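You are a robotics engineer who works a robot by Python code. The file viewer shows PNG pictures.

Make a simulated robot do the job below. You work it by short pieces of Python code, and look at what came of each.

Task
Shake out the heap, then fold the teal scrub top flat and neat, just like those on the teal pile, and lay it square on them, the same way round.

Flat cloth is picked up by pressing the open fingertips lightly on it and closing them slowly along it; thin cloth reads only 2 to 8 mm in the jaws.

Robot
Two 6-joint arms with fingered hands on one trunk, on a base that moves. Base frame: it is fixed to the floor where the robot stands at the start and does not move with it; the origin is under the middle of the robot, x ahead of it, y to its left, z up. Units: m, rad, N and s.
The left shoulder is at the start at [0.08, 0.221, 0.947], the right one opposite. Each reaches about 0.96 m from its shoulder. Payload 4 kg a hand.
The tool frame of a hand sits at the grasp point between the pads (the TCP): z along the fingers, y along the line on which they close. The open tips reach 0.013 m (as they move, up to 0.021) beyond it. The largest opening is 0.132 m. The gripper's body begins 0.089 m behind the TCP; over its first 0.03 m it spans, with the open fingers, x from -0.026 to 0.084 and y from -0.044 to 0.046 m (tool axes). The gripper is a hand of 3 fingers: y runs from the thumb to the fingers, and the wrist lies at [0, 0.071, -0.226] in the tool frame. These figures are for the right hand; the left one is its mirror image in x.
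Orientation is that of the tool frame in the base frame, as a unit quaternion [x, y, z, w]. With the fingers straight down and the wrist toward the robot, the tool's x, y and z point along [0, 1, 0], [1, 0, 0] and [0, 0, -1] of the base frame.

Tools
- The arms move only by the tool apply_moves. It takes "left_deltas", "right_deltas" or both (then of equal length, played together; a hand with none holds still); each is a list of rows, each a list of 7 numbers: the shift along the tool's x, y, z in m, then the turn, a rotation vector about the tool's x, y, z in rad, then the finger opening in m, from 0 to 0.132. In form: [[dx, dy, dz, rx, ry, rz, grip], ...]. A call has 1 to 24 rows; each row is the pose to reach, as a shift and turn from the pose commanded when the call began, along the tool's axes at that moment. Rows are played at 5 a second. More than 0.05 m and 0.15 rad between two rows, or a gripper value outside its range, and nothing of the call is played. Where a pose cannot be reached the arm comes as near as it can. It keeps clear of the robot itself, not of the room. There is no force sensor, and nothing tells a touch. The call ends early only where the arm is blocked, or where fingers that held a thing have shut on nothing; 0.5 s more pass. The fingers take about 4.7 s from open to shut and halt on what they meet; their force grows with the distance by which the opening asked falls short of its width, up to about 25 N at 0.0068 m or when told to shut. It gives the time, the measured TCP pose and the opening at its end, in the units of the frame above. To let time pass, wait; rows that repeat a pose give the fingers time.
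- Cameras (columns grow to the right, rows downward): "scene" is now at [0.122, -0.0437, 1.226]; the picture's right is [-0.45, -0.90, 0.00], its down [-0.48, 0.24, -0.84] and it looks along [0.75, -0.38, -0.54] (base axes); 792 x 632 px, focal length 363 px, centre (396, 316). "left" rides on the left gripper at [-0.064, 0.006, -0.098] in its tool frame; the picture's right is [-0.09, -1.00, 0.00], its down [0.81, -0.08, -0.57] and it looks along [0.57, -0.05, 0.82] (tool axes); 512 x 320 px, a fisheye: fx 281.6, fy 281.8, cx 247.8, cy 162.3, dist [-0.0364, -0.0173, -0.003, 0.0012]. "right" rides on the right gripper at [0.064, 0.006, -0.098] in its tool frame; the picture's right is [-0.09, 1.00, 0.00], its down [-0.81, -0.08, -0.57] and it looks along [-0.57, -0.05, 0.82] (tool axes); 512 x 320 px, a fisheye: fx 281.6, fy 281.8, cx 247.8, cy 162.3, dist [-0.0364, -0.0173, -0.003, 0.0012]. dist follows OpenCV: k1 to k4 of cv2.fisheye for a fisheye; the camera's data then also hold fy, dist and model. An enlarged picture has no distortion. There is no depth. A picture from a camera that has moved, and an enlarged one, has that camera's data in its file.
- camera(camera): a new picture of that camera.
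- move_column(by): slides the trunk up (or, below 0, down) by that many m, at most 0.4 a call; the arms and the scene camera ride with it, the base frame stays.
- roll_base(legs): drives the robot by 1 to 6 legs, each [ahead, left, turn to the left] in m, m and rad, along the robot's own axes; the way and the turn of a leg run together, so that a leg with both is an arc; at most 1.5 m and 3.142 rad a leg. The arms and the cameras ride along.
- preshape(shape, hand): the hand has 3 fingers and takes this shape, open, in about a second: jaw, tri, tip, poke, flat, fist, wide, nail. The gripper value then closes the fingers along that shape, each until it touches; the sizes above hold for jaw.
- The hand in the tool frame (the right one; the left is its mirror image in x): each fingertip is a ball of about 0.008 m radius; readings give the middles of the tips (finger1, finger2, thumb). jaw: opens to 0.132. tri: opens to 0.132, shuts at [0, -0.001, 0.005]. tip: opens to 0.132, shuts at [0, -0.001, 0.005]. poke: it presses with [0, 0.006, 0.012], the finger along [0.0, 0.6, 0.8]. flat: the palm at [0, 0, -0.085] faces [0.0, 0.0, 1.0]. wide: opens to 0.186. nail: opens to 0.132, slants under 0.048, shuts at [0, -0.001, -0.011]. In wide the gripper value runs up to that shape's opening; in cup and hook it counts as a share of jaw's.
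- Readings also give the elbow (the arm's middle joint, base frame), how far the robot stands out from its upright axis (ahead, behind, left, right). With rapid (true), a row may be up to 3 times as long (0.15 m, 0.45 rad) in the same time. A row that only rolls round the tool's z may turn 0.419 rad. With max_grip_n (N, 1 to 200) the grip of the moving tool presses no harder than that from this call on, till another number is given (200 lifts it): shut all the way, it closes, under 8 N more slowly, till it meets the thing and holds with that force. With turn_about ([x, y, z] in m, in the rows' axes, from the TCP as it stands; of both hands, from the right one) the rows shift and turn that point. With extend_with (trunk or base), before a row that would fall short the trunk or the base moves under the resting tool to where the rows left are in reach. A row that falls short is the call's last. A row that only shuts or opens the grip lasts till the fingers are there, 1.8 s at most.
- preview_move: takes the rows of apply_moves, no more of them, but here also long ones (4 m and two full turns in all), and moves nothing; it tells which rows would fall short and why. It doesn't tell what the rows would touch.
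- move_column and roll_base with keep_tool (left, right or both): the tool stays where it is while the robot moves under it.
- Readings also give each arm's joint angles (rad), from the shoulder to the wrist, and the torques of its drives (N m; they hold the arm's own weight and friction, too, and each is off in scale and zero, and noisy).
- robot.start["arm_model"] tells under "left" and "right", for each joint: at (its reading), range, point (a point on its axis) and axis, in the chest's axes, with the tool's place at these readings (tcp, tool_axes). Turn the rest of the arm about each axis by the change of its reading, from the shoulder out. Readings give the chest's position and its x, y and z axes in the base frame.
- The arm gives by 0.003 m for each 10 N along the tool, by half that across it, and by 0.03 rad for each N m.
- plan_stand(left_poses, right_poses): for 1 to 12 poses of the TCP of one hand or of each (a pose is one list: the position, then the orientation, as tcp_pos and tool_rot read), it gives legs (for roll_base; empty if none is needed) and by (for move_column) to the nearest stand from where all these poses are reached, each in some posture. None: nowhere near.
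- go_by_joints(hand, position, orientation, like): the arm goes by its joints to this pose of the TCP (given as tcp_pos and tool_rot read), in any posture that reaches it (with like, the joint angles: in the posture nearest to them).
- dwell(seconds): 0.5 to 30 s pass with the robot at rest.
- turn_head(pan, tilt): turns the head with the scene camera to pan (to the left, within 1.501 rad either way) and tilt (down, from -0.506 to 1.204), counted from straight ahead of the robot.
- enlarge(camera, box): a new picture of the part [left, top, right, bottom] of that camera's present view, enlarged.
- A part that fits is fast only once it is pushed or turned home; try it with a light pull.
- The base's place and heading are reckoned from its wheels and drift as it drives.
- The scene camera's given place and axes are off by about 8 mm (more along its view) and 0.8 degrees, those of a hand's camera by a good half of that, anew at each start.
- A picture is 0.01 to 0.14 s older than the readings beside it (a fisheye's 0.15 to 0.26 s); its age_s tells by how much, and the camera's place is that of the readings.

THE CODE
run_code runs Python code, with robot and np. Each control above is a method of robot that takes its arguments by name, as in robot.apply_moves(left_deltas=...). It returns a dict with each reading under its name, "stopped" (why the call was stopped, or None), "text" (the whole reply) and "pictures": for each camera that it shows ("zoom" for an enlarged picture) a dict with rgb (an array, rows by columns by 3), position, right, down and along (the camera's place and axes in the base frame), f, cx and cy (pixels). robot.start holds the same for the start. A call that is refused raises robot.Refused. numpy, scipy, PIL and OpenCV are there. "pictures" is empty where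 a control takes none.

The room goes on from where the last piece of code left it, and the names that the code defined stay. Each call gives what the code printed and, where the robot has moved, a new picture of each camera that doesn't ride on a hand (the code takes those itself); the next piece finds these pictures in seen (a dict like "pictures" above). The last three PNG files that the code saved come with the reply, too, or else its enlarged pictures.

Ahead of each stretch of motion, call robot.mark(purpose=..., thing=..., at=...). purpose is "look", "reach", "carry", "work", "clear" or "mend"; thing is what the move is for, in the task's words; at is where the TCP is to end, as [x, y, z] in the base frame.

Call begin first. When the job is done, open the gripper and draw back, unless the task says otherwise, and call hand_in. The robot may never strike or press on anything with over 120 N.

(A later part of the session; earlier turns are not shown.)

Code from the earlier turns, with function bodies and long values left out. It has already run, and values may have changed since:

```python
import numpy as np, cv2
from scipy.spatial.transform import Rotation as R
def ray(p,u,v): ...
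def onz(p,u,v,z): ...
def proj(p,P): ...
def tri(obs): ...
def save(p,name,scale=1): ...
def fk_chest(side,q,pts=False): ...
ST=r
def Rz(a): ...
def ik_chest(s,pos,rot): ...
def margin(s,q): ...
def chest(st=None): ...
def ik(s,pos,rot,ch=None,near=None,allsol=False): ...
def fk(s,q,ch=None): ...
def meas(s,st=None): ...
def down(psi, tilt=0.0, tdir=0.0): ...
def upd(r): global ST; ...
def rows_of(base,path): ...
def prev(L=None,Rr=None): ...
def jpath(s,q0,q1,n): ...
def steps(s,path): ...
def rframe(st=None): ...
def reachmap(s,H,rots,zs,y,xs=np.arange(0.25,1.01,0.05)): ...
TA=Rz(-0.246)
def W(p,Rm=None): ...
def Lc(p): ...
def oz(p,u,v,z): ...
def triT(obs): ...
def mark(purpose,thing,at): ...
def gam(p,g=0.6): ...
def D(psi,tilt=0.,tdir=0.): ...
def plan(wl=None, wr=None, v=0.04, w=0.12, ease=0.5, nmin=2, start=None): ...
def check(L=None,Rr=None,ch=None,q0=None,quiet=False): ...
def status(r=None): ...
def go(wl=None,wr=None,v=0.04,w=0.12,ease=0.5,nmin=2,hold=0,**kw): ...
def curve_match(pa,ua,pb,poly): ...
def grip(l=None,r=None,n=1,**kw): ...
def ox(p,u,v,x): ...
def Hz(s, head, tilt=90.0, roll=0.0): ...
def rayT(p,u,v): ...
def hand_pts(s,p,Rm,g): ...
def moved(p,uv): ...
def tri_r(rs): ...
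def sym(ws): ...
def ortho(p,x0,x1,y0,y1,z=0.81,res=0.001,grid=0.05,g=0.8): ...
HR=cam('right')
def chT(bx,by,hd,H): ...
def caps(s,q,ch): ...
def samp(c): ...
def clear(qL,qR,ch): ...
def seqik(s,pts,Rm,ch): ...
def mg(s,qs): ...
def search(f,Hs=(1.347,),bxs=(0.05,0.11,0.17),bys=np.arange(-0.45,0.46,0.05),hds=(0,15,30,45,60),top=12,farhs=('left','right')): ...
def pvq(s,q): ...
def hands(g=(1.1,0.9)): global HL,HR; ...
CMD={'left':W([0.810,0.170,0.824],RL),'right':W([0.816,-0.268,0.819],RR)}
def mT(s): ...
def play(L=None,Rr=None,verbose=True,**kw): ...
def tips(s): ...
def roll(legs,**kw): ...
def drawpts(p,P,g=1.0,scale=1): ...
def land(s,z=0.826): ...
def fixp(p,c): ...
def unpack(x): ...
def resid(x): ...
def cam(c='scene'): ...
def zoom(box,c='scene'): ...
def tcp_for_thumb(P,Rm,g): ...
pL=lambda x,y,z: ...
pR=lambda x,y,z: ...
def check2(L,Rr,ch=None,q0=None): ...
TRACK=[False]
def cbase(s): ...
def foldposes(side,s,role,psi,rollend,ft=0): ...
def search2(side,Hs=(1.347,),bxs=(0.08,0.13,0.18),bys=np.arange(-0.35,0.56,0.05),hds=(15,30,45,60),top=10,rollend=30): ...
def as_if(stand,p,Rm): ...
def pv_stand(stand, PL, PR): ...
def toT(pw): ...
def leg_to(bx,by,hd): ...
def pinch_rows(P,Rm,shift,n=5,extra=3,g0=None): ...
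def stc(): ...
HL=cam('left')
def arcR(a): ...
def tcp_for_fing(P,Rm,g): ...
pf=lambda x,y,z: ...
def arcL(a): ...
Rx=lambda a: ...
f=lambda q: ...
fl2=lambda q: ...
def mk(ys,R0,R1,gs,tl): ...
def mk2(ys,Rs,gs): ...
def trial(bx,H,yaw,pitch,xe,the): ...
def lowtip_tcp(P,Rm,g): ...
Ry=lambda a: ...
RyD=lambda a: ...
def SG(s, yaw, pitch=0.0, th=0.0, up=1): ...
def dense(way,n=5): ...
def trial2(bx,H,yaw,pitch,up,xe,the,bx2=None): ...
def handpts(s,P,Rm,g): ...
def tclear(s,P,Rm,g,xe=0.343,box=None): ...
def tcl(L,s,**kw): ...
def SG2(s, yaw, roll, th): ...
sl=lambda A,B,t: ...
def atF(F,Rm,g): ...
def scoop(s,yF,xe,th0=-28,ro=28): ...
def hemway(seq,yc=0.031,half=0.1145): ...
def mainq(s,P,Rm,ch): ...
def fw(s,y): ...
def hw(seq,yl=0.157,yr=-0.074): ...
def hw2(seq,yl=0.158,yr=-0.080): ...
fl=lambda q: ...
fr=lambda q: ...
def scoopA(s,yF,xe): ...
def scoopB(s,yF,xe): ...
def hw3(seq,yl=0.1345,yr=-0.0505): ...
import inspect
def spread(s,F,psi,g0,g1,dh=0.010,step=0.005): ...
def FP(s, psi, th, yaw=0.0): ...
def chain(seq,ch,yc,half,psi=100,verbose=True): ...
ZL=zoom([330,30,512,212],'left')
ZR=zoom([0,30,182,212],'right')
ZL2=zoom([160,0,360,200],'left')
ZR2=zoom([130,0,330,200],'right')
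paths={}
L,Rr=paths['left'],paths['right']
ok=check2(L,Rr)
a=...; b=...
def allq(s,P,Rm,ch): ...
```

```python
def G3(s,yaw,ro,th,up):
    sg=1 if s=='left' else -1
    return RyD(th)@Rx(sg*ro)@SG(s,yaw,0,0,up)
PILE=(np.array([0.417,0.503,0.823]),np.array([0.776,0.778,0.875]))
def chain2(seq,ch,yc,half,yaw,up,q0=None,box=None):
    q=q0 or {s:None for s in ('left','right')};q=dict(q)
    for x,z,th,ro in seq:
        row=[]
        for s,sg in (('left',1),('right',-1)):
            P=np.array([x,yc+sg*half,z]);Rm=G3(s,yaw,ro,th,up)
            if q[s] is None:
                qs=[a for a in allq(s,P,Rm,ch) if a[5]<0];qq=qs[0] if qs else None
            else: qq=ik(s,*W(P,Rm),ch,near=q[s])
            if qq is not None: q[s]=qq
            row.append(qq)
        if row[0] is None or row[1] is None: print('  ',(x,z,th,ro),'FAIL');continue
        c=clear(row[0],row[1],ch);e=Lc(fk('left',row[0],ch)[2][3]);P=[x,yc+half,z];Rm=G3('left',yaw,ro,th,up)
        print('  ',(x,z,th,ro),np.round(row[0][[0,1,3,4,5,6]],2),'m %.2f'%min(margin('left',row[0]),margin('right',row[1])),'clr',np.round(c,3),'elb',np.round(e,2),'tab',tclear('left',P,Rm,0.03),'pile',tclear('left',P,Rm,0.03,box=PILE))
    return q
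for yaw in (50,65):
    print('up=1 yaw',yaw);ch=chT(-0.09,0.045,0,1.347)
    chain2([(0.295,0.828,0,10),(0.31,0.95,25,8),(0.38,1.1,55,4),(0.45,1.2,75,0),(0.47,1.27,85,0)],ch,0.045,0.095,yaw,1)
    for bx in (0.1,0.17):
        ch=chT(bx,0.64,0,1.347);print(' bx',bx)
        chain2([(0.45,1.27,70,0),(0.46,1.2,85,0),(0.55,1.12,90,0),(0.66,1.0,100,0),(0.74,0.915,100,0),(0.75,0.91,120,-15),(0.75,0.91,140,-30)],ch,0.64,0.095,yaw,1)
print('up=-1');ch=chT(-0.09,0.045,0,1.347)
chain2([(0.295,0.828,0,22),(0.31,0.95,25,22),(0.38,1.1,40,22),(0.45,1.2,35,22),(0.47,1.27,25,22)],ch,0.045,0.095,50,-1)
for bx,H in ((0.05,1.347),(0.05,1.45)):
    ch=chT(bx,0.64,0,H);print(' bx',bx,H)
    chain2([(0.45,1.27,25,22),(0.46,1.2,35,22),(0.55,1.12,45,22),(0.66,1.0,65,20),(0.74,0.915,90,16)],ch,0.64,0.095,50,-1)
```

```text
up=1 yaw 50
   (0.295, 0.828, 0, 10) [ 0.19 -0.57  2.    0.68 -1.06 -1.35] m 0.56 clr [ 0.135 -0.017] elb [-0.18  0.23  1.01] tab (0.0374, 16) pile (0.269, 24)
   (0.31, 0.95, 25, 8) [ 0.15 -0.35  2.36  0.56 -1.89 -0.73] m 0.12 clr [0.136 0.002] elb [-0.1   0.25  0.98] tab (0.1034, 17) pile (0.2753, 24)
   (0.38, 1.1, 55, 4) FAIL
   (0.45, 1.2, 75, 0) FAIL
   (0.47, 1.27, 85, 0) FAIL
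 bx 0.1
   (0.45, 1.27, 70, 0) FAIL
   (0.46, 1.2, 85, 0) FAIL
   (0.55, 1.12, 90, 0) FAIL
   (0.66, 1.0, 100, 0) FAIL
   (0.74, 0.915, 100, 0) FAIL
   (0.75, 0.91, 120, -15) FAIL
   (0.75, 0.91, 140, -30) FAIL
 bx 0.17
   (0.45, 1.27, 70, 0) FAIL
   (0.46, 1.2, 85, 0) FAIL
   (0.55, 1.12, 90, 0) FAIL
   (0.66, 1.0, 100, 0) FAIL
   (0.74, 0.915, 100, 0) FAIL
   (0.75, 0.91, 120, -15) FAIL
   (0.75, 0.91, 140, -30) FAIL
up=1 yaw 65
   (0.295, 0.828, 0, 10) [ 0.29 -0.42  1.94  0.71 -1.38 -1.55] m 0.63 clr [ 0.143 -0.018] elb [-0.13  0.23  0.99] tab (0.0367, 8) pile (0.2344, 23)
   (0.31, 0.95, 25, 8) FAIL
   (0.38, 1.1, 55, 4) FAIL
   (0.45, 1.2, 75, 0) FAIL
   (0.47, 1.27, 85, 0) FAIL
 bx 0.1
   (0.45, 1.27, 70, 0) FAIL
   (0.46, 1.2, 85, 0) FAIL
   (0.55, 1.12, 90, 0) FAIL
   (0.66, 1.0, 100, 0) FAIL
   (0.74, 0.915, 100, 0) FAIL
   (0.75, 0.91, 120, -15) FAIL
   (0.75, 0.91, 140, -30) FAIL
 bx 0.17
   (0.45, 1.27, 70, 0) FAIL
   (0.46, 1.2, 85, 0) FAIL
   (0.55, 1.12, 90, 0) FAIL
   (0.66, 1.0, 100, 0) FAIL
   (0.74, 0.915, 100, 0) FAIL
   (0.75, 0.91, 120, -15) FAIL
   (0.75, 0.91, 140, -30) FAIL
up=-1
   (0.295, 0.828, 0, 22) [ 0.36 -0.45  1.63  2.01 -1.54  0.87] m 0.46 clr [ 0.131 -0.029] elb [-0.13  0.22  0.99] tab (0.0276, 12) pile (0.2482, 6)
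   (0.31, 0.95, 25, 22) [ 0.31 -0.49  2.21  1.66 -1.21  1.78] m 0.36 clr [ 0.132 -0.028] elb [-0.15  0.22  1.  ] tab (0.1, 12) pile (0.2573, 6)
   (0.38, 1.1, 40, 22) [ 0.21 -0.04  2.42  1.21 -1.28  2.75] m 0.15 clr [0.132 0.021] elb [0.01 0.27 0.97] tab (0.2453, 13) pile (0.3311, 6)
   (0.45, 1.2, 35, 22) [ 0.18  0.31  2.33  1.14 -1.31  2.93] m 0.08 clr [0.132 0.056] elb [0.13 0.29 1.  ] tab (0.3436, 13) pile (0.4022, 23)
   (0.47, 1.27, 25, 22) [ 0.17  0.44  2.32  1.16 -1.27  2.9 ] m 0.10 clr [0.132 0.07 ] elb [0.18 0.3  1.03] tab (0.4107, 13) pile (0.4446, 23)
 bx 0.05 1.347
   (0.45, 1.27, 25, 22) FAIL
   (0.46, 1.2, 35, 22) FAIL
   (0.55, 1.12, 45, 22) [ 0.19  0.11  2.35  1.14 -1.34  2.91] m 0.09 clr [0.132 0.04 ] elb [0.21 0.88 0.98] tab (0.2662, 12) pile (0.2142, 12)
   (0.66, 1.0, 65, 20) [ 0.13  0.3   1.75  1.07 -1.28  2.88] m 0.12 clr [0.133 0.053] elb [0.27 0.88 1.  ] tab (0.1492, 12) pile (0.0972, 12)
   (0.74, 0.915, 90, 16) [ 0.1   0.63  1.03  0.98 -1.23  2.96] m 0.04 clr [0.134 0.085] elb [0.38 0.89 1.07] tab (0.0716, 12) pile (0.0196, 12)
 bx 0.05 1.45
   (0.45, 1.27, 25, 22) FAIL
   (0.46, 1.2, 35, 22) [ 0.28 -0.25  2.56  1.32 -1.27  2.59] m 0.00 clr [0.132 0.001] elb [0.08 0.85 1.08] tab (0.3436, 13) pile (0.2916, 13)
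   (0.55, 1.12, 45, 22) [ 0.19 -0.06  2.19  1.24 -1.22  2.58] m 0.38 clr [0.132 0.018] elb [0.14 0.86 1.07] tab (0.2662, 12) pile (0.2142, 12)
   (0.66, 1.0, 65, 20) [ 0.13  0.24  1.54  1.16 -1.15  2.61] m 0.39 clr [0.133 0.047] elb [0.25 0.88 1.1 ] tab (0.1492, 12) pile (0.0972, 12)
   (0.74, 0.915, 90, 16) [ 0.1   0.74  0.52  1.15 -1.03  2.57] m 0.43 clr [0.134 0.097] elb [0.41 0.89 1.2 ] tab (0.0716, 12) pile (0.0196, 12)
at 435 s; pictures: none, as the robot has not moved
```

```python
mark('reach','teal scrub top: near its fold end, to draw it to the table edge',[0.68,0.125,0.845])
Wp={}
for s,sg,y in (('left',1,0.118),('right',-1,-0.026)):
    p,Rm=CMD[s];P=Lc(p);RT=TA.T@Rm
    Wp[s]=[(P+[0,0,0.011],RT,0.03),(P+[-0.012,0,0.024],RT,0.028),([0.850,P[1]+(y-P[1])*0.4,0.888],FP(s,104,0,22),0.02),([0.855,y+sg*0.008,0.892],D(sg*112,24,sg*(112-180)),0.014)]
L,Rr=plan(Wp['left'],Wp['right'],v=0.012,w=0.08,start=stc())
ok=check2(L,Rr);print(ok,tcl(L,'left'),tcl(Rr,'right'),len(L))
if ok:
    play(L,Rr);TRACK[0]=False
    roll([leg_to(-0.025,0.045,0)])
    hands();S=cam('scene')
    Z=zoom([325,200,465,340],'scene');save(gam(Z,0.8),'z.png',1.3)
    im=ortho(S,0.3,1.0,-0.25,0.35,z=0.835,res=0.0006);save(im,'o.png',0.9)
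```

```text
left rows 8 bad [] margin 0.45 maxdq 0.10 elbow z 1.04 q [ 0.03  0.5   0.    1.27  1.04 -1.34  1.92]
right rows 8 bad [] margin 0.48 maxdq 0.11 elbow z 1.04 q [-0.01  0.51  0.    1.25  1.04 -1.32  1.93]
  clearance arms/trunk [0.0817 0.064 ]
True ((0.0106, 12), 0) ((0.0106, 8), 0) 8
t 437.7 stopped None base [0.1581 0.0398] -0.005 chest z 1.3472
  left [0.8562 0.1266 0.8892] w 0.0148 q [0.031, 0.496, 0.0, 1.279, 1.049, -1.342, 1.909]
  right [ 0.855  -0.0339  0.8928] w 0.0144 q [-0.012, 0.508, 0.0, 1.274, 1.033, -1.328, 1.934]
  off left [ 0.0012  0.0006 -0.0028] low [0.8707 0.8703 0.884 ]
  off right [-0.      0.0001  0.0008] low [0.8742 0.8747 0.8878]
t 440.1 stopped None base [-0.0269  0.0489] -0.004 chest z 1.3472
  left [0.6752 0.1352 0.8885] w 0.0148 q [0.031, 0.496, 0.0, 1.278, 1.049, -1.34, 1.908]
  right [ 0.6745 -0.025   0.8927] w 0.0144 q [-0.012, 0.508, 0.0, 1.274, 1.033, -1.328, 1.934]
at 440 s; pictures: scene, hands.png, z.png, o.png
```

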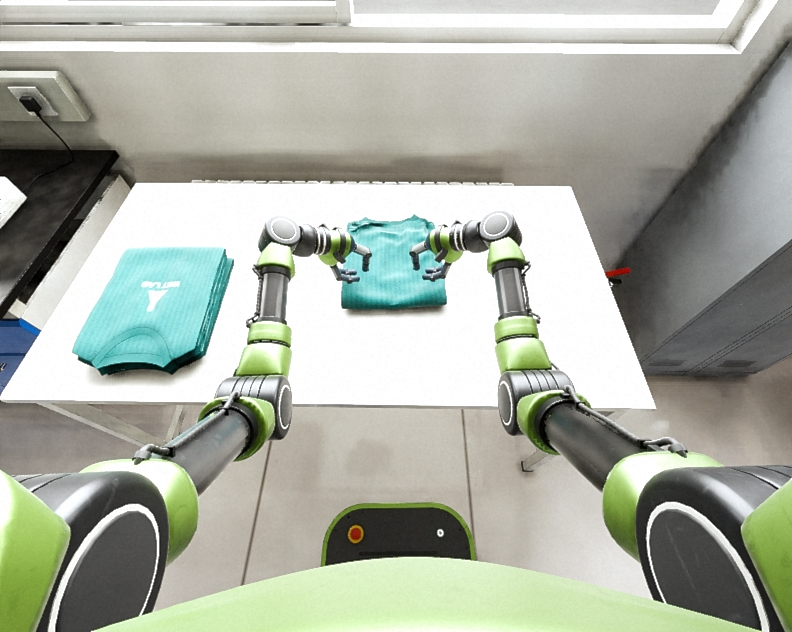

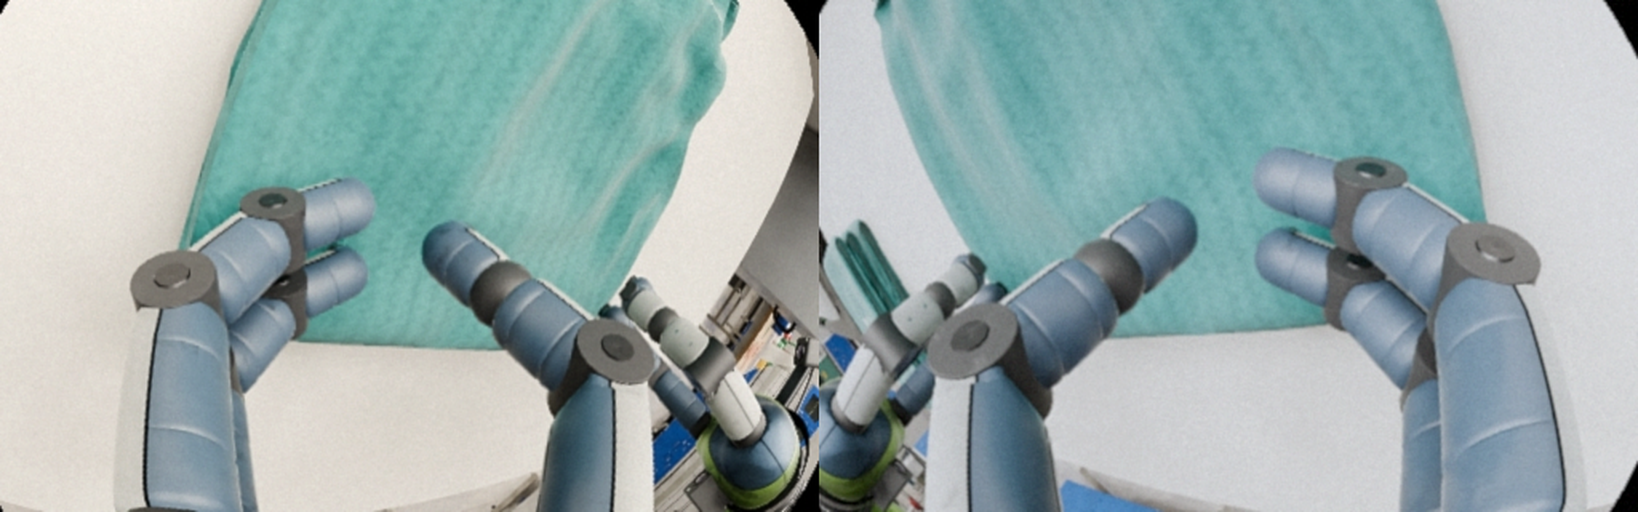

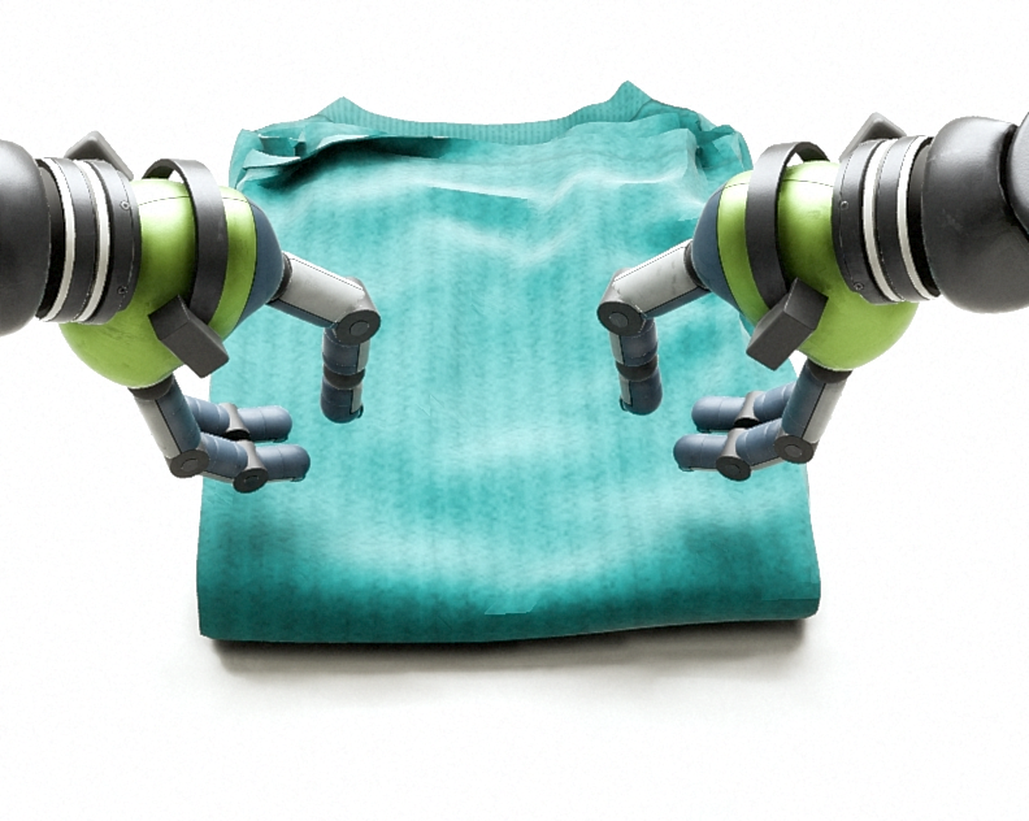

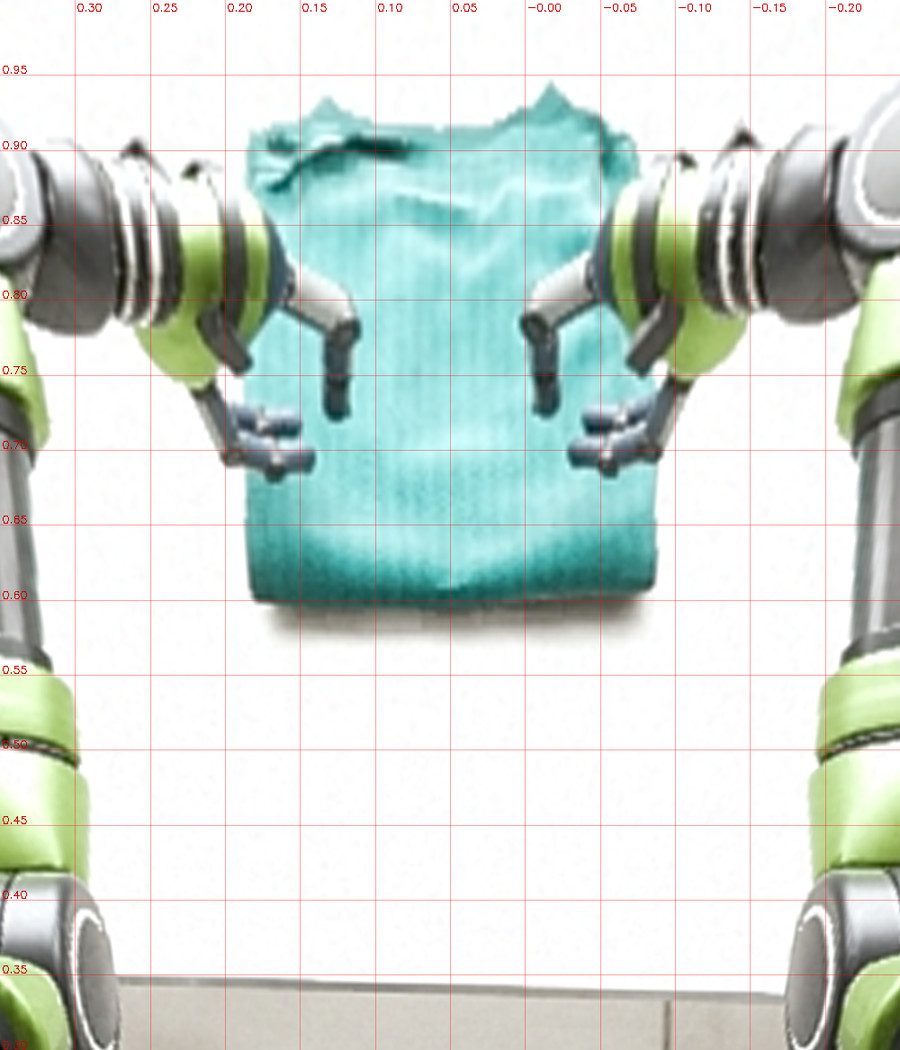

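```python
mark('carry','teal scrub top: draw its fold end over the table edge',[0.38,0.14,0.843])
Wp={};g=0.014
for s,sg,y,x0 in (('left',1,0.152,0.686),('right',-1,-0.05,0.692)):
    Rm=D(sg*112,24,sg*(112-180))
    P0=tcp_for_fing([x0,y,0.8275],Rm,g);P1=tcp_for_fing([0.378,y,0.8275],Rm,g)
    Wp[s]=([(P0+[0,0,0.015],Rm,g),(P0,Rm,g)],[(P1,Rm,g)])
L1,R1=plan(Wp['left'][0],Wp['right'][0],v=0.014,w=0.08)
L2,R2=plan(Wp['left'][1],Wp['right'][1],v=0.026,w=0.08,ease=0.7,start={'left':L1[-1],'right':R1[-1]})
L,Rr=L1+L2,R1+R2
ok=check2(L,Rr);print(ok,tcl(L,'left'),tcl(Rr,'right'),len(L1),len(L2))
```

```text
left rows 18 bad [] margin 0.45 maxdq 0.12 elbow z 1.03 q [ 0.08 -0.3   0.    2.12  1.05 -1.41  1.93]
right rows 18 bad [] margin 0.45 maxdq 0.12 elbow z 1.03 q [ 0.03 -0.3   0.    2.11  1.04 -1.37  1.95]
  clearance arms/trunk [0.0892 0.0099]
True ((0.0045, 8), 4) ((0.0045, 8), 4) 5 13
at 440 s; pictures: none, as the robot has not moved
```

```python
play(L,Rr);TRACK[0]=True
hands();S=cam('scene')
im=ortho(S,0.2,0.8,-0.25,0.35,z=0.835,res=0.0006);save(im,'o.png',0.9)
```

```text
t 444.1 stopped None base [-0.0269  0.0489] -0.004 chest z 1.3472
  left [0.3819 0.1414 0.8479] w 0.0148 q [0.079, -0.302, 0.0, 2.121, 1.049, -1.41, 1.929]
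  right [ 0.3815 -0.0393  0.8477] w 0.0148 q [0.028, -0.298, 0.0, 2.117, 1.035, -1.375, 1.955]
  off left [-0.0005  0.0002  0.0017] low [0.8295 0.8291 0.8426]
  off right [-0.0008 -0.0001  0.0015] low [0.829  0.8291 0.8427]
at 444 s; pictures: scene, hands.png, o.png
```

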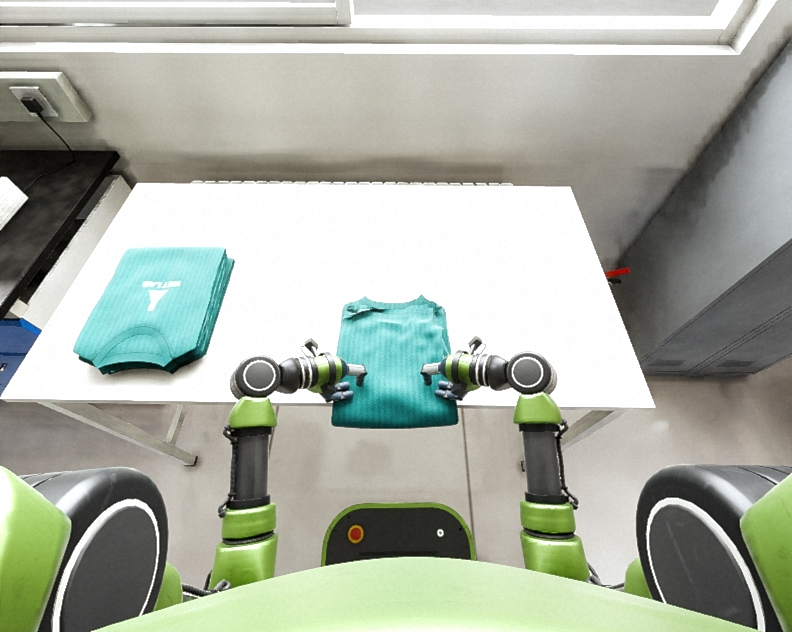

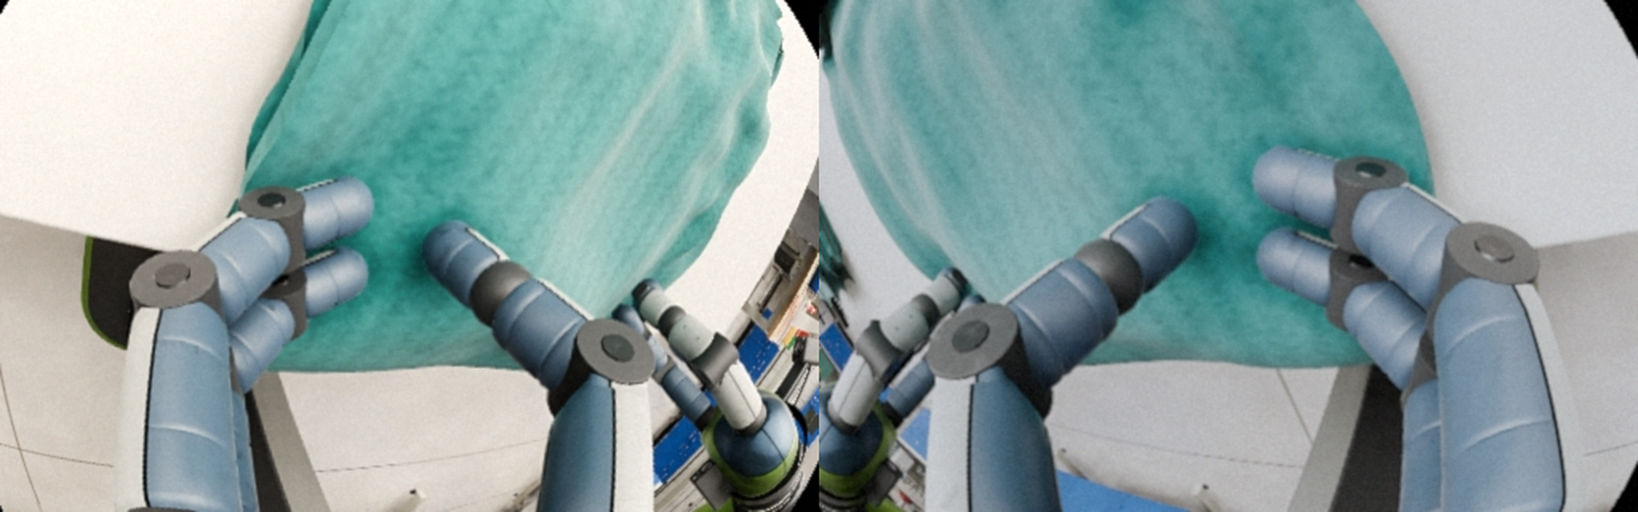

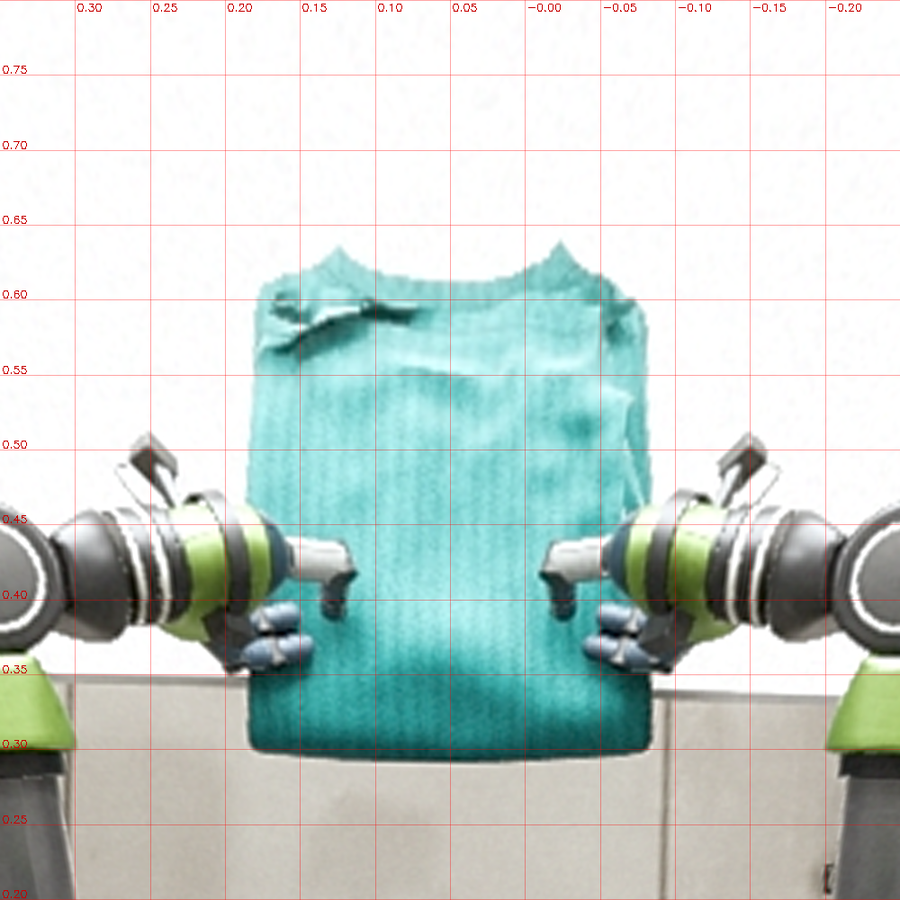

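```python
Wp={}
for s in ('left','right'):
    p,Rm=CMD[s];P=Lc(p);RT=TA.T@Rm
    Wp[s]=[(P+[-0.016,0,0],RT,0.014),(P+[-0.017,0,0.014],RT,0.014),(P+[-0.022,0,0.05],RT,0.03)]
La,Ra=plan(Wp['left'],Wp['right'],v=0.012,w=0.08,start=stc())
print(check2(La,Ra),len(La))
# after the roll back
bx1=-0.115;ch=chT(bx1,0.049,0,1.347);dx=bx1+0.027
st={s:(W(Lc(a[-1][0])+[dx,0,0]),a[-1][1],a[-1][2]) for s,a in (('left',La),('right',Ra))}
q0={s:ik(s,*st[s][:2],ch,near=np.array(ST[s+'_joint angles'])) for s in st}
Wp={}
for s,sg,y in (('left',1,0.143),('right',-1,-0.043)):
    Rg=SG2(s,50,22,0);G=np.array([0.305,y,0.826]);R0=TA.T@st[s][1];pre=G-0.075*Rg[:,2]
    Wp[s]=[([0.245,y+sg*0.04,0.885],sl(R0,Rg,0.5),0.05),(pre,Rg,0.062)]
    print(pre,R.from_matrix(R0.T@Rg).magnitude())
L,Rr=plan(Wp['left'],Wp['right'],v=0.02,w=0.13,start=st)
print(check2(L,Rr,ch,q0),tcl(L,'left'),len(L))
bxc=(np.array([0.275,-0.085,0.80]),np.array([0.6,0.185,0.85]));print(tcl(L,'left',box=bxc),tcl(Rr,'right',box=bxc))
```

```text
left rows 7 bad [] margin 0.29 maxdq 0.03 elbow z 9.00 q [ 0.08 -0.33  0.    2.28  1.04 -1.48  2.05]
right rows 7 bad [] margin 0.29 maxdq 0.03 elbow z 9.00 q [ 0.03 -0.32  0.    2.28  1.02 -1.45  2.07]
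  clearance arms/trunk [0.1019 0.0085]
True 7
[0.2568 0.1963 0.8475] 0.8918844728120757
[ 0.2568 -0.0963  0.8475] 0.8918844728120757
left rows 8 bad [] margin 0.24 maxdq 0.17 elbow z 9.00 q [ 0.65 -0.44  0.    1.68  1.92 -1.77  1.03]
right rows 8 bad [] margin 0.24 maxdq 0.17 elbow z 9.00 q [ 0.64 -0.44  0.    1.69  1.92 -1.76  1.03]
  clearance arms/trunk [ 0.1172 -0.0717]
False ((0.0658, 12), 7) 8
((0.0206, 8), 7) ((0.0206, 12), 7)
at 444 s; pictures: none, as the robot has not moved
```

```python
for bx1 in (-0.17,-0.2,-0.24):
    ch=chT(bx1,0.049,0,1.347);dx=bx1+0.027
    st={s:(W(Lc(a[-1][0])+[dx,0,0]),a[-1][1],a[-1][2]) for s,a in (('left',La),('right',Ra))}
    q0={s:ik(s,*st[s][:2],ch,near=np.array(ST[s+'_joint angles'])) for s in st}
    Wp={}
    for s,sg,y in (('left',1,0.143),('right',-1,-0.043)):
        Rg=SG2(s,50,22,0);G=np.array([0.305,y,0.826]);R0=TA.T@st[s][1];pre=G-0.07*Rg[:,2]
        Wp[s]=[((Lc(st[s][0])+pre)/2+[0,sg*0.01,0.005],sl(R0,Rg,0.6),0.05),(pre,Rg,0.062),(G,Rg,0.062)]
    L,Rr=plan(Wp['left'],Wp['right'],v=0.02,w=0.13,start=st)
    print(bx1,check2(L,Rr,ch,q0),tcl(L,'left'),len(L))
```

```text
left rows 11 bad [] margin 0.31 maxdq 0.17 elbow z 9.00 q [ 0.23 -0.24  0.    1.47  2.05 -1.42  0.87]
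right rows 11 bad [] margin 0.31 maxdq 0.17 elbow z 9.00 q [ 0.22 -0.24  0.    1.47  2.05 -1.41  0.86]
  clearance arms/trunk [ 0.1179 -0.0328]
-0.17 True ((0.0197, 12), 10) 11
left rows 11 bad [] margin 0.31 maxdq 0.18 elbow z 9.00 q [ 0.21 -0.16  0.    1.4   2.06 -1.39  0.86]
right rows 11 bad [] margin 0.31 maxdq 0.18 elbow z 9.00 q [ 0.2  -0.16  0.    1.4   2.06 -1.39  0.86]
  clearance arms/trunk [ 0.1179 -0.0235]
-0.2 True ((0.0197, 12), 10) 11
left rows 12 bad [] margin 0.32 maxdq 0.16 elbow z 9.00 q [ 0.18 -0.06  0.    1.3   2.07 -1.37  0.85]
right rows 12 bad [] margin 0.32 maxdq 0.16 elbow z 9.00 q [ 0.18 -0.06  0.    1.3   2.07 -1.37  0.85]
  clearance arms/trunk [ 0.1176 -0.0136]
-0.24 True ((0.0197, 12), 11) 12
at 444 s; pictures: none, as the robot has not moved
```

```python
play(La,Ra);TRACK[0]=False
mark('reach','teal scrub top: both corners of the fold end',[0.305,0.143,0.826])
roll([leg_to(-0.20,0.049,0)])
S=cam('scene');hands()
im=ortho(S,0.2,0.8,-0.25,0.35,z=0.83,res=0.0006);save(im,'o.png',0.9)
Z=zoom([320,240,470,370],'scene');save(gam(Z,0.8),'z.png',1.2)
```

```text
t 446.2 stopped None base [-0.0269  0.0489] -0.004 chest z 1.3472
  left [0.3601 0.1414 0.8961] w 0.03 q [0.086, -0.333, 0.0, 2.29, 1.035, -1.485, 2.047]
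  right [ 0.3596 -0.0393  0.8963] w 0.0285 q [0.031, -0.33, 0.0, 2.288, 1.018, -1.45, 2.073]
  off left [-0.0003  0.0002 -0.0001] low [0.8748 0.873  0.8941]
  off right [-0.0008 -0.0001  0.0001] low [0.874  0.8731 0.8947]
t 448.1 stopped None base [-0.1951  0.043 ] -0.005 chest z 1.3472
  left [0.1853 0.1436 0.8969] w 0.03 q [0.086, -0.335, 0.0, 2.292, 1.037, -1.485, 2.047]
  right [ 0.1858 -0.0369  0.8968] w 0.0285 q [0.031, -0.33, 0.0, 2.288, 1.019, -1.452, 2.073]
at 448 s; pictures: scene, hands.png, o.png, z.png
```

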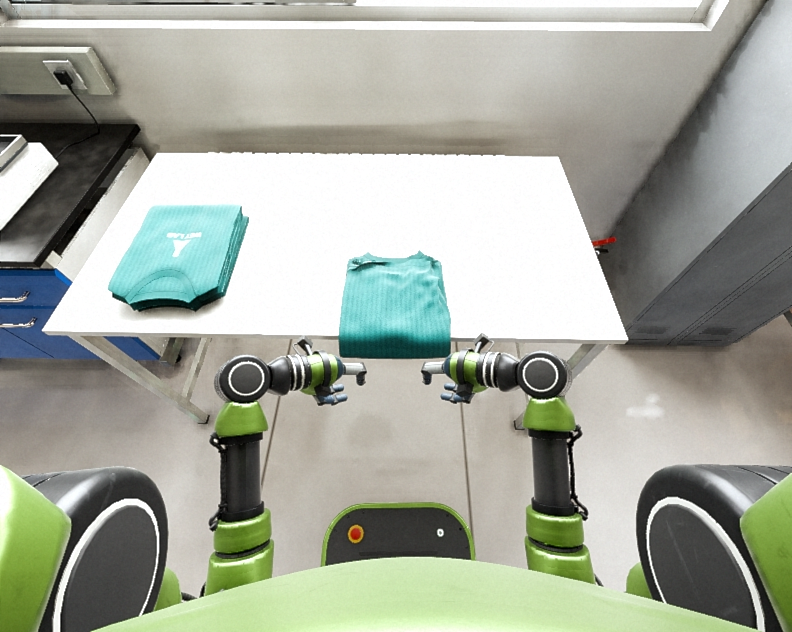

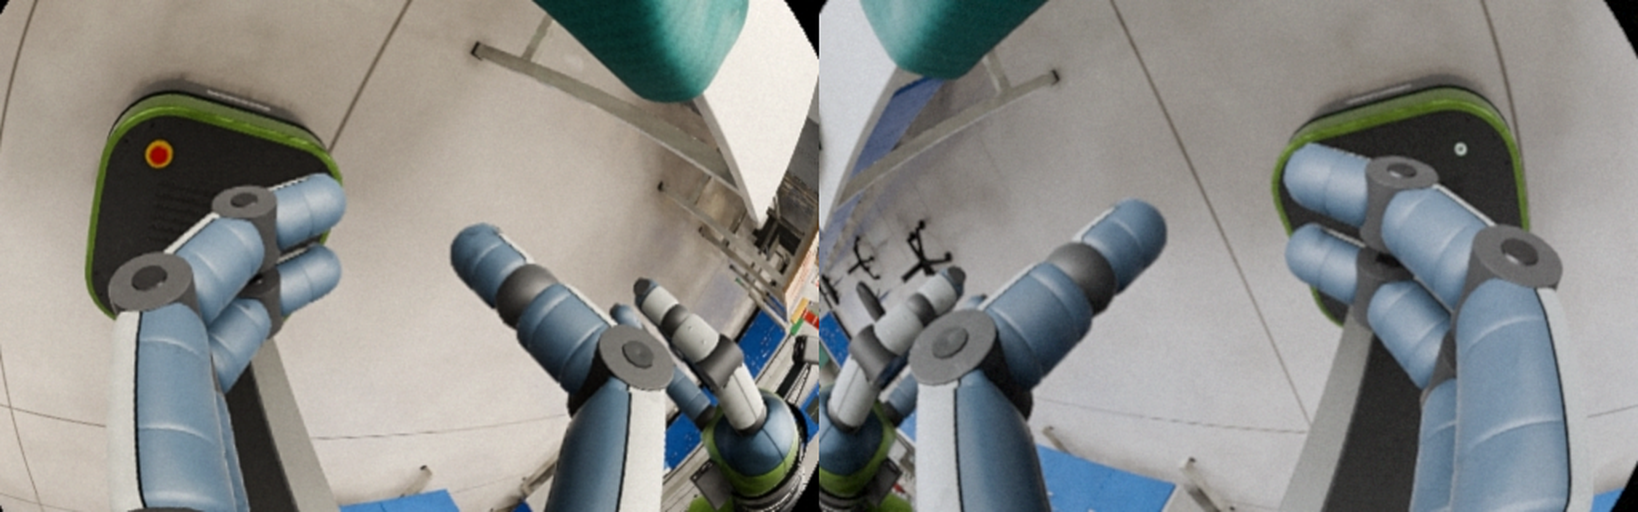

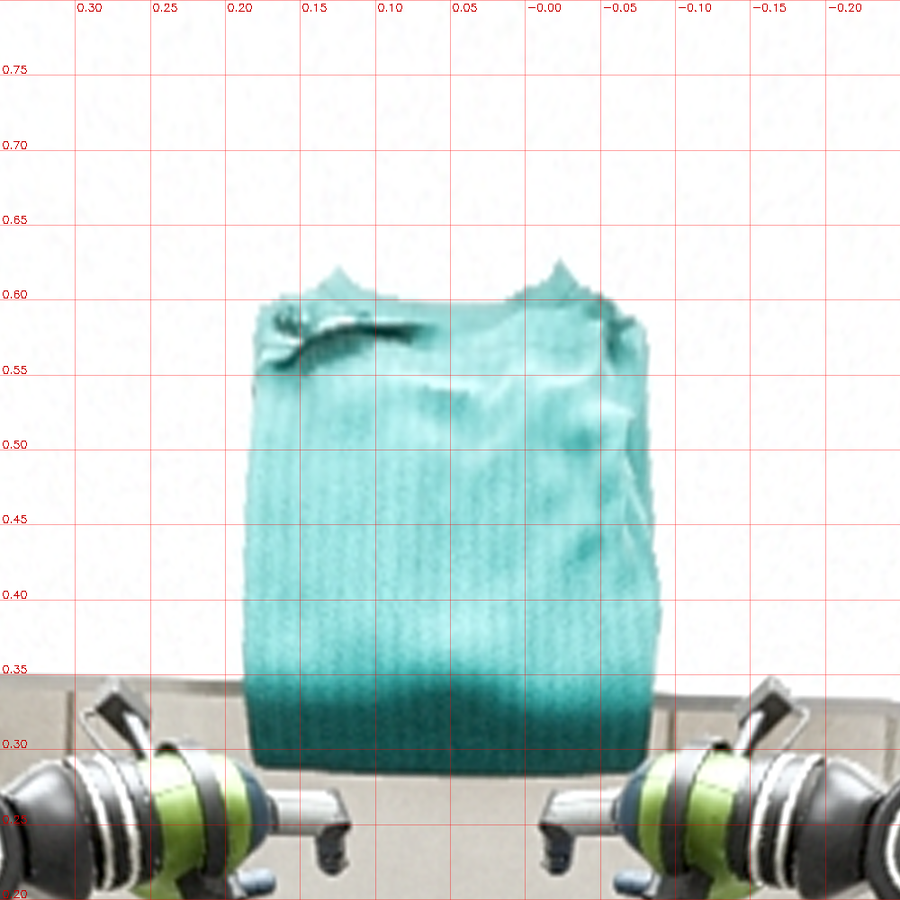

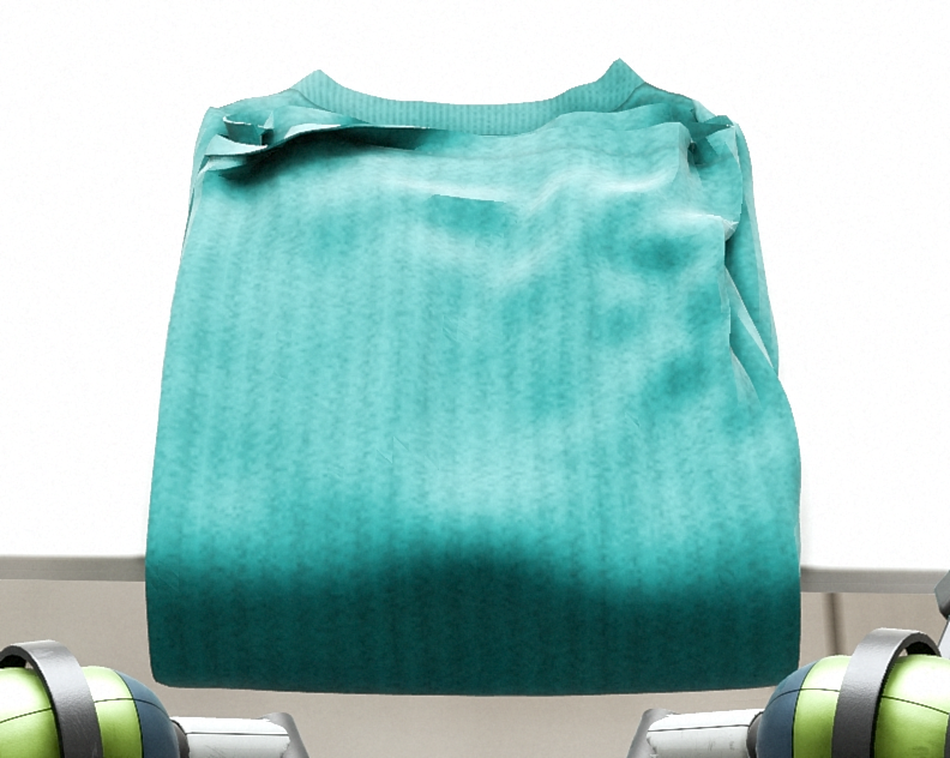

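```python
Wp={}
for s,sg,y in (('left',1,0.143),('right',-1,-0.043)):
    Rg=SG2(s,50,22,0);G=np.array([0.305,y,0.812]);P0,R0=mT(s);pre=G-0.078*Rg[:,2]
    Wp[s]=[((P0+pre)/2+[0,sg*0.012,0.0],sl(R0,Rg,0.6),0.05),(pre,Rg,0.066)]
L,Rr=plan(Wp['left'],Wp['right'],v=0.02,w=0.12)
ok=check2(L,Rr);print(ok,tcl(L,'left'),len(L))
if ok:
    play(L,Rr);hands();S=cam('scene')
    Z=zoom([320,280,470,400],'scene');save(gam(Z,0.8),'z.png',1.2)
```

```text
left rows 9 bad [] margin 0.30 maxdq 0.15 elbow z 9.00 q [ 0.47 -0.25  0.    1.51  1.97 -1.61  0.98]
right rows 9 bad [] margin 0.31 maxdq 0.15 elbow z 9.00 q [ 0.45 -0.26  0.    1.51  1.97 -1.59  0.97]
  clearance arms/trunk [ 0.1173 -0.0279]
True ((0.0678, 12), 8) 9
  >> ["left hand out of reach, approached as far as the arm can: row 4 (row 4: the arm would meet the robot's body; short by 0.013 m and 0.105 rad)", "right hand out of reach, approached as far as the arm can: row 4 (row 4: the arm would meet the robot's body; short by 0.006 m and 0.052 rad)"]
t 449.6 stopped None base [-0.1949  0.043 ] -0.005 chest z 1.3472
  left [0.202  0.1663 0.8822] w 0.0437 q [0.304, -0.398, 0.0, 2.161, 1.339, -1.454, 1.695]
  right [ 0.2061 -0.066   0.8784] w 0.0433 q [0.297, -0.407, 0.0, 2.122, 1.4, -1.415, 1.625]
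  off left [-0.0529 -0.0321  0.0478] low [0.8535 0.8493 0.8905]
  off right [-0.0488  0.0324  0.044 ] low [0.8471 0.8449 0.8884]
at 450 s; pictures: scene, hands.png, z.png
```

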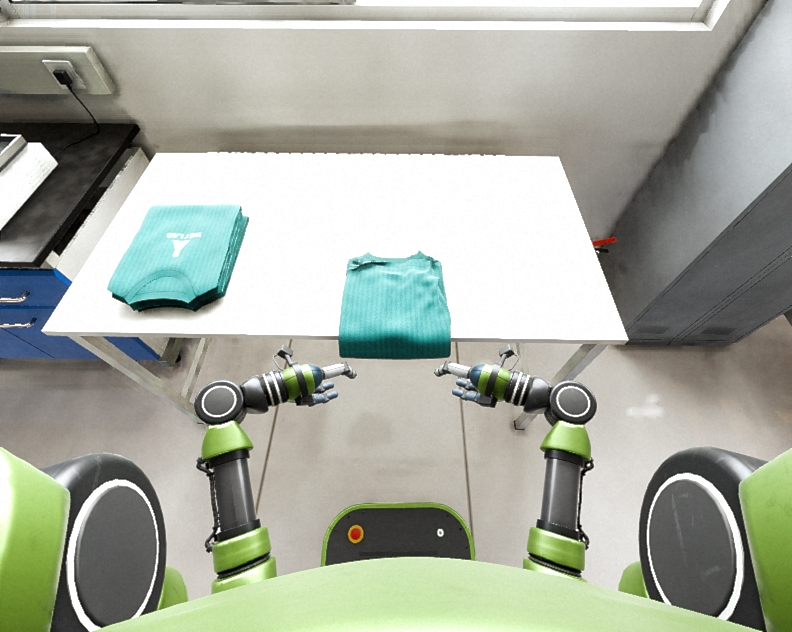

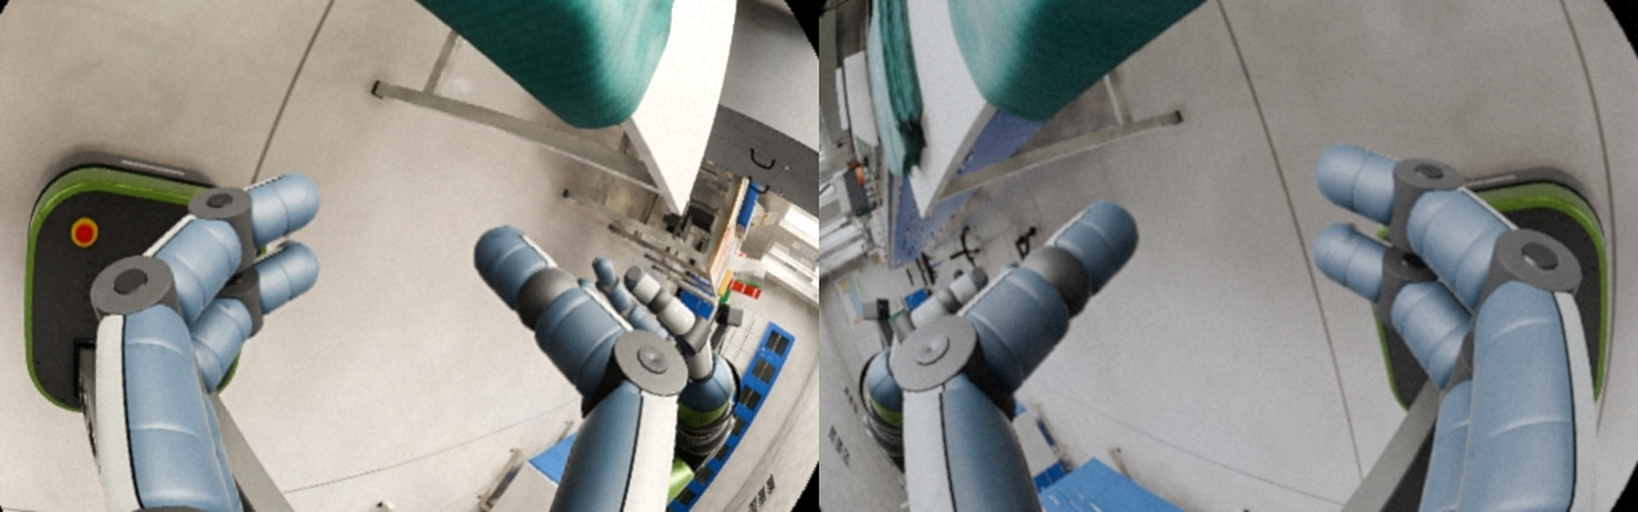

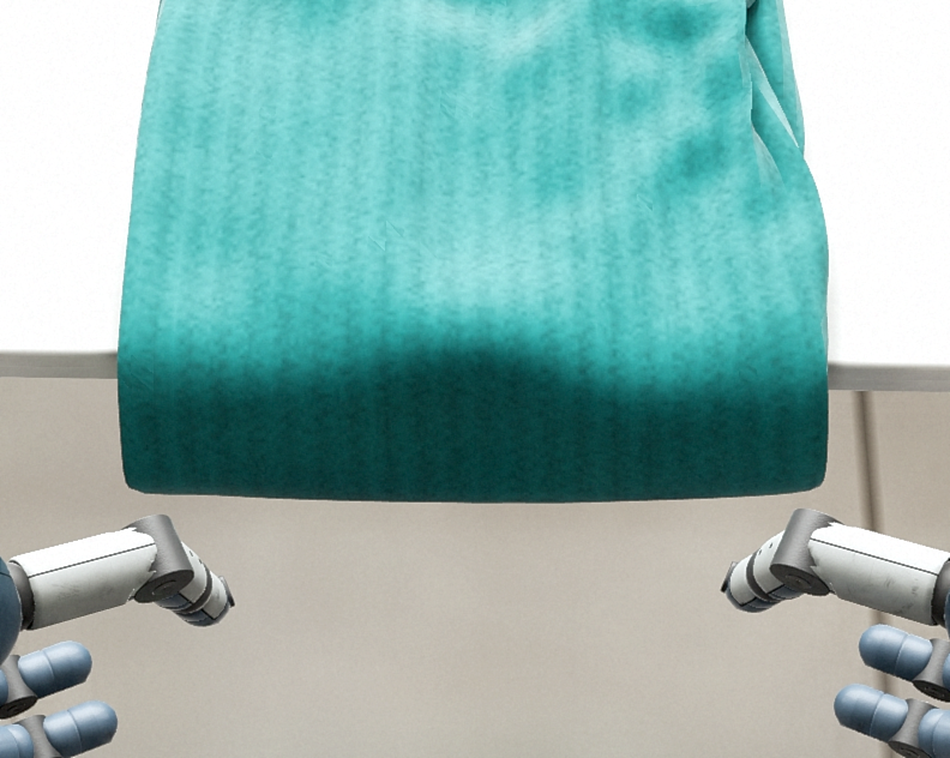

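```python
CMD.clear()
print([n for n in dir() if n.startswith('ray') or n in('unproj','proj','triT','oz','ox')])
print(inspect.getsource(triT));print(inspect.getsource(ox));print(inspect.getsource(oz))
```

```text
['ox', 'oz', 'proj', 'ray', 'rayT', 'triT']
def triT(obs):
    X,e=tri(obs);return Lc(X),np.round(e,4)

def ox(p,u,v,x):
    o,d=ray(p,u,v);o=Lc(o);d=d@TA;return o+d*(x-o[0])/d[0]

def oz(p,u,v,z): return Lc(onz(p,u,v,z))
at 450 s; pictures: none, as the robot has not moved
```

```python
def rT(p,u,v):
    o,d=ray(p,u,v);return Lc(o),d@TA
def oy(p,u,v,y):
    o,d=rT(p,u,v);return o+d*(y-o[1])/d[1]
print('camL',rT(HL,200,100)[0],'camR',rT(HR,200,100)[0])
print('right corner outline from left cam');
for u,v in ((545,105),(570,120),(595,129),(620,122),(640,100),(660,50),(668,10)): print(np.round(oy(HL,u/1.6,v/1.6,-0.083),3))
print('left corner outline from right cam')
for u,v in ((1100,75),(1060,108),(1035,122),(1005,112),(975,85),(958,30)): print(np.round(oy(HR,u/1.6-512,v/1.6,0.182),3))
print('table edge');print(oz(HL,650/1.6,160/1.6,0.823),oz(HR,975/1.6-512,125/1.6,0.823))
for z in (0.80,0.79,0.78): print(oz(S,343,356.5,z),oz(S,447,357,z))
def pv(L,Rr):
    out=robot.preview_move(**{s+'_deltas':rows_of(meas(s),P) for s,P in (('left',L),('right',Rr)) if P is not None})
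    return [l for l in out['text'].split('\n') if 'fingertips' not in l]
for mid in (0.245,0.265):
    Wp={}
    for s,sg,y in (('left',1,0.143),('right',-1,-0.043)):
        Rg=SG2(s,50,22,0);G=np.array([0.305,y,0.812]);P0,R0=mT(s);pre=G-0.07*Rg[:,2]
        Wp[s]=[([mid,y+sg*0.045,0.875],sl(R0,Rg,0.25),0.055),(pre,Rg,0.066)]
    L,Rr=plan(Wp['left'],Wp['right'],v=0.02,w=0.12)
    print(check2(L,Rr),pv(L,Rr))
```

```text
camL [0.2291 0.2564 0.967 ] camR [ 0.2234 -0.1503  0.959 ]
right corner outline from left cam
[ 0.32  -0.083  0.75 ]
[ 0.313 -0.083  0.779]
[ 0.313 -0.083  0.805]
[ 0.325 -0.083  0.824]
[ 0.35  -0.083  0.835]
[ 0.402 -0.083  0.84 ]
[ 0.447 -0.083  0.839]
left corner outline from right cam
[0.341 0.182 0.726]
[0.318 0.182 0.777]
[0.312 0.182 0.803]
[0.327 0.182 0.826]
[0.358 0.182 0.845]
[0.414 0.182 0.848]
table edge
[ 0.3298 -0.2017  0.823 ] [0.3536 0.2806 0.823 ]
[0.3058 0.1785 0.8   ] [ 0.3011 -0.0766  0.8   ]
[0.3109 0.1801 0.79  ] [ 0.3061 -0.0782  0.79  ]
[0.316  0.1817 0.78  ] [ 0.3112 -0.0798  0.78  ]
left rows 8 bad [] margin 0.42 maxdq 0.14 elbow z 9.00 q [ 0.45 -0.25  0.    1.5   1.97 -1.59  0.97]
right rows 8 bad [] margin 0.44 maxdq 0.13 elbow z 9.00 q [ 0.42 -0.25  0.    1.5   1.98 -1.57  0.96]
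  clearance arms/trunk [ 0.1779 -0.0158]
True ['every row is in reach']
left rows 8 bad [] margin 0.42 maxdq 0.16 elbow z 9.00 q [ 0.45 -0.25  0.    1.5   1.97 -1.59  0.97]
right rows 8 bad [] margin 0.44 maxdq 0.15 elbow z 9.00 q [ 0.42 -0.25  0.    1.5   1.98 -1.57  0.96]
  clearance arms/trunk [ 0.1756 -0.013 ]
True ['every row is in reach']
at 450 s; pictures: scene
```

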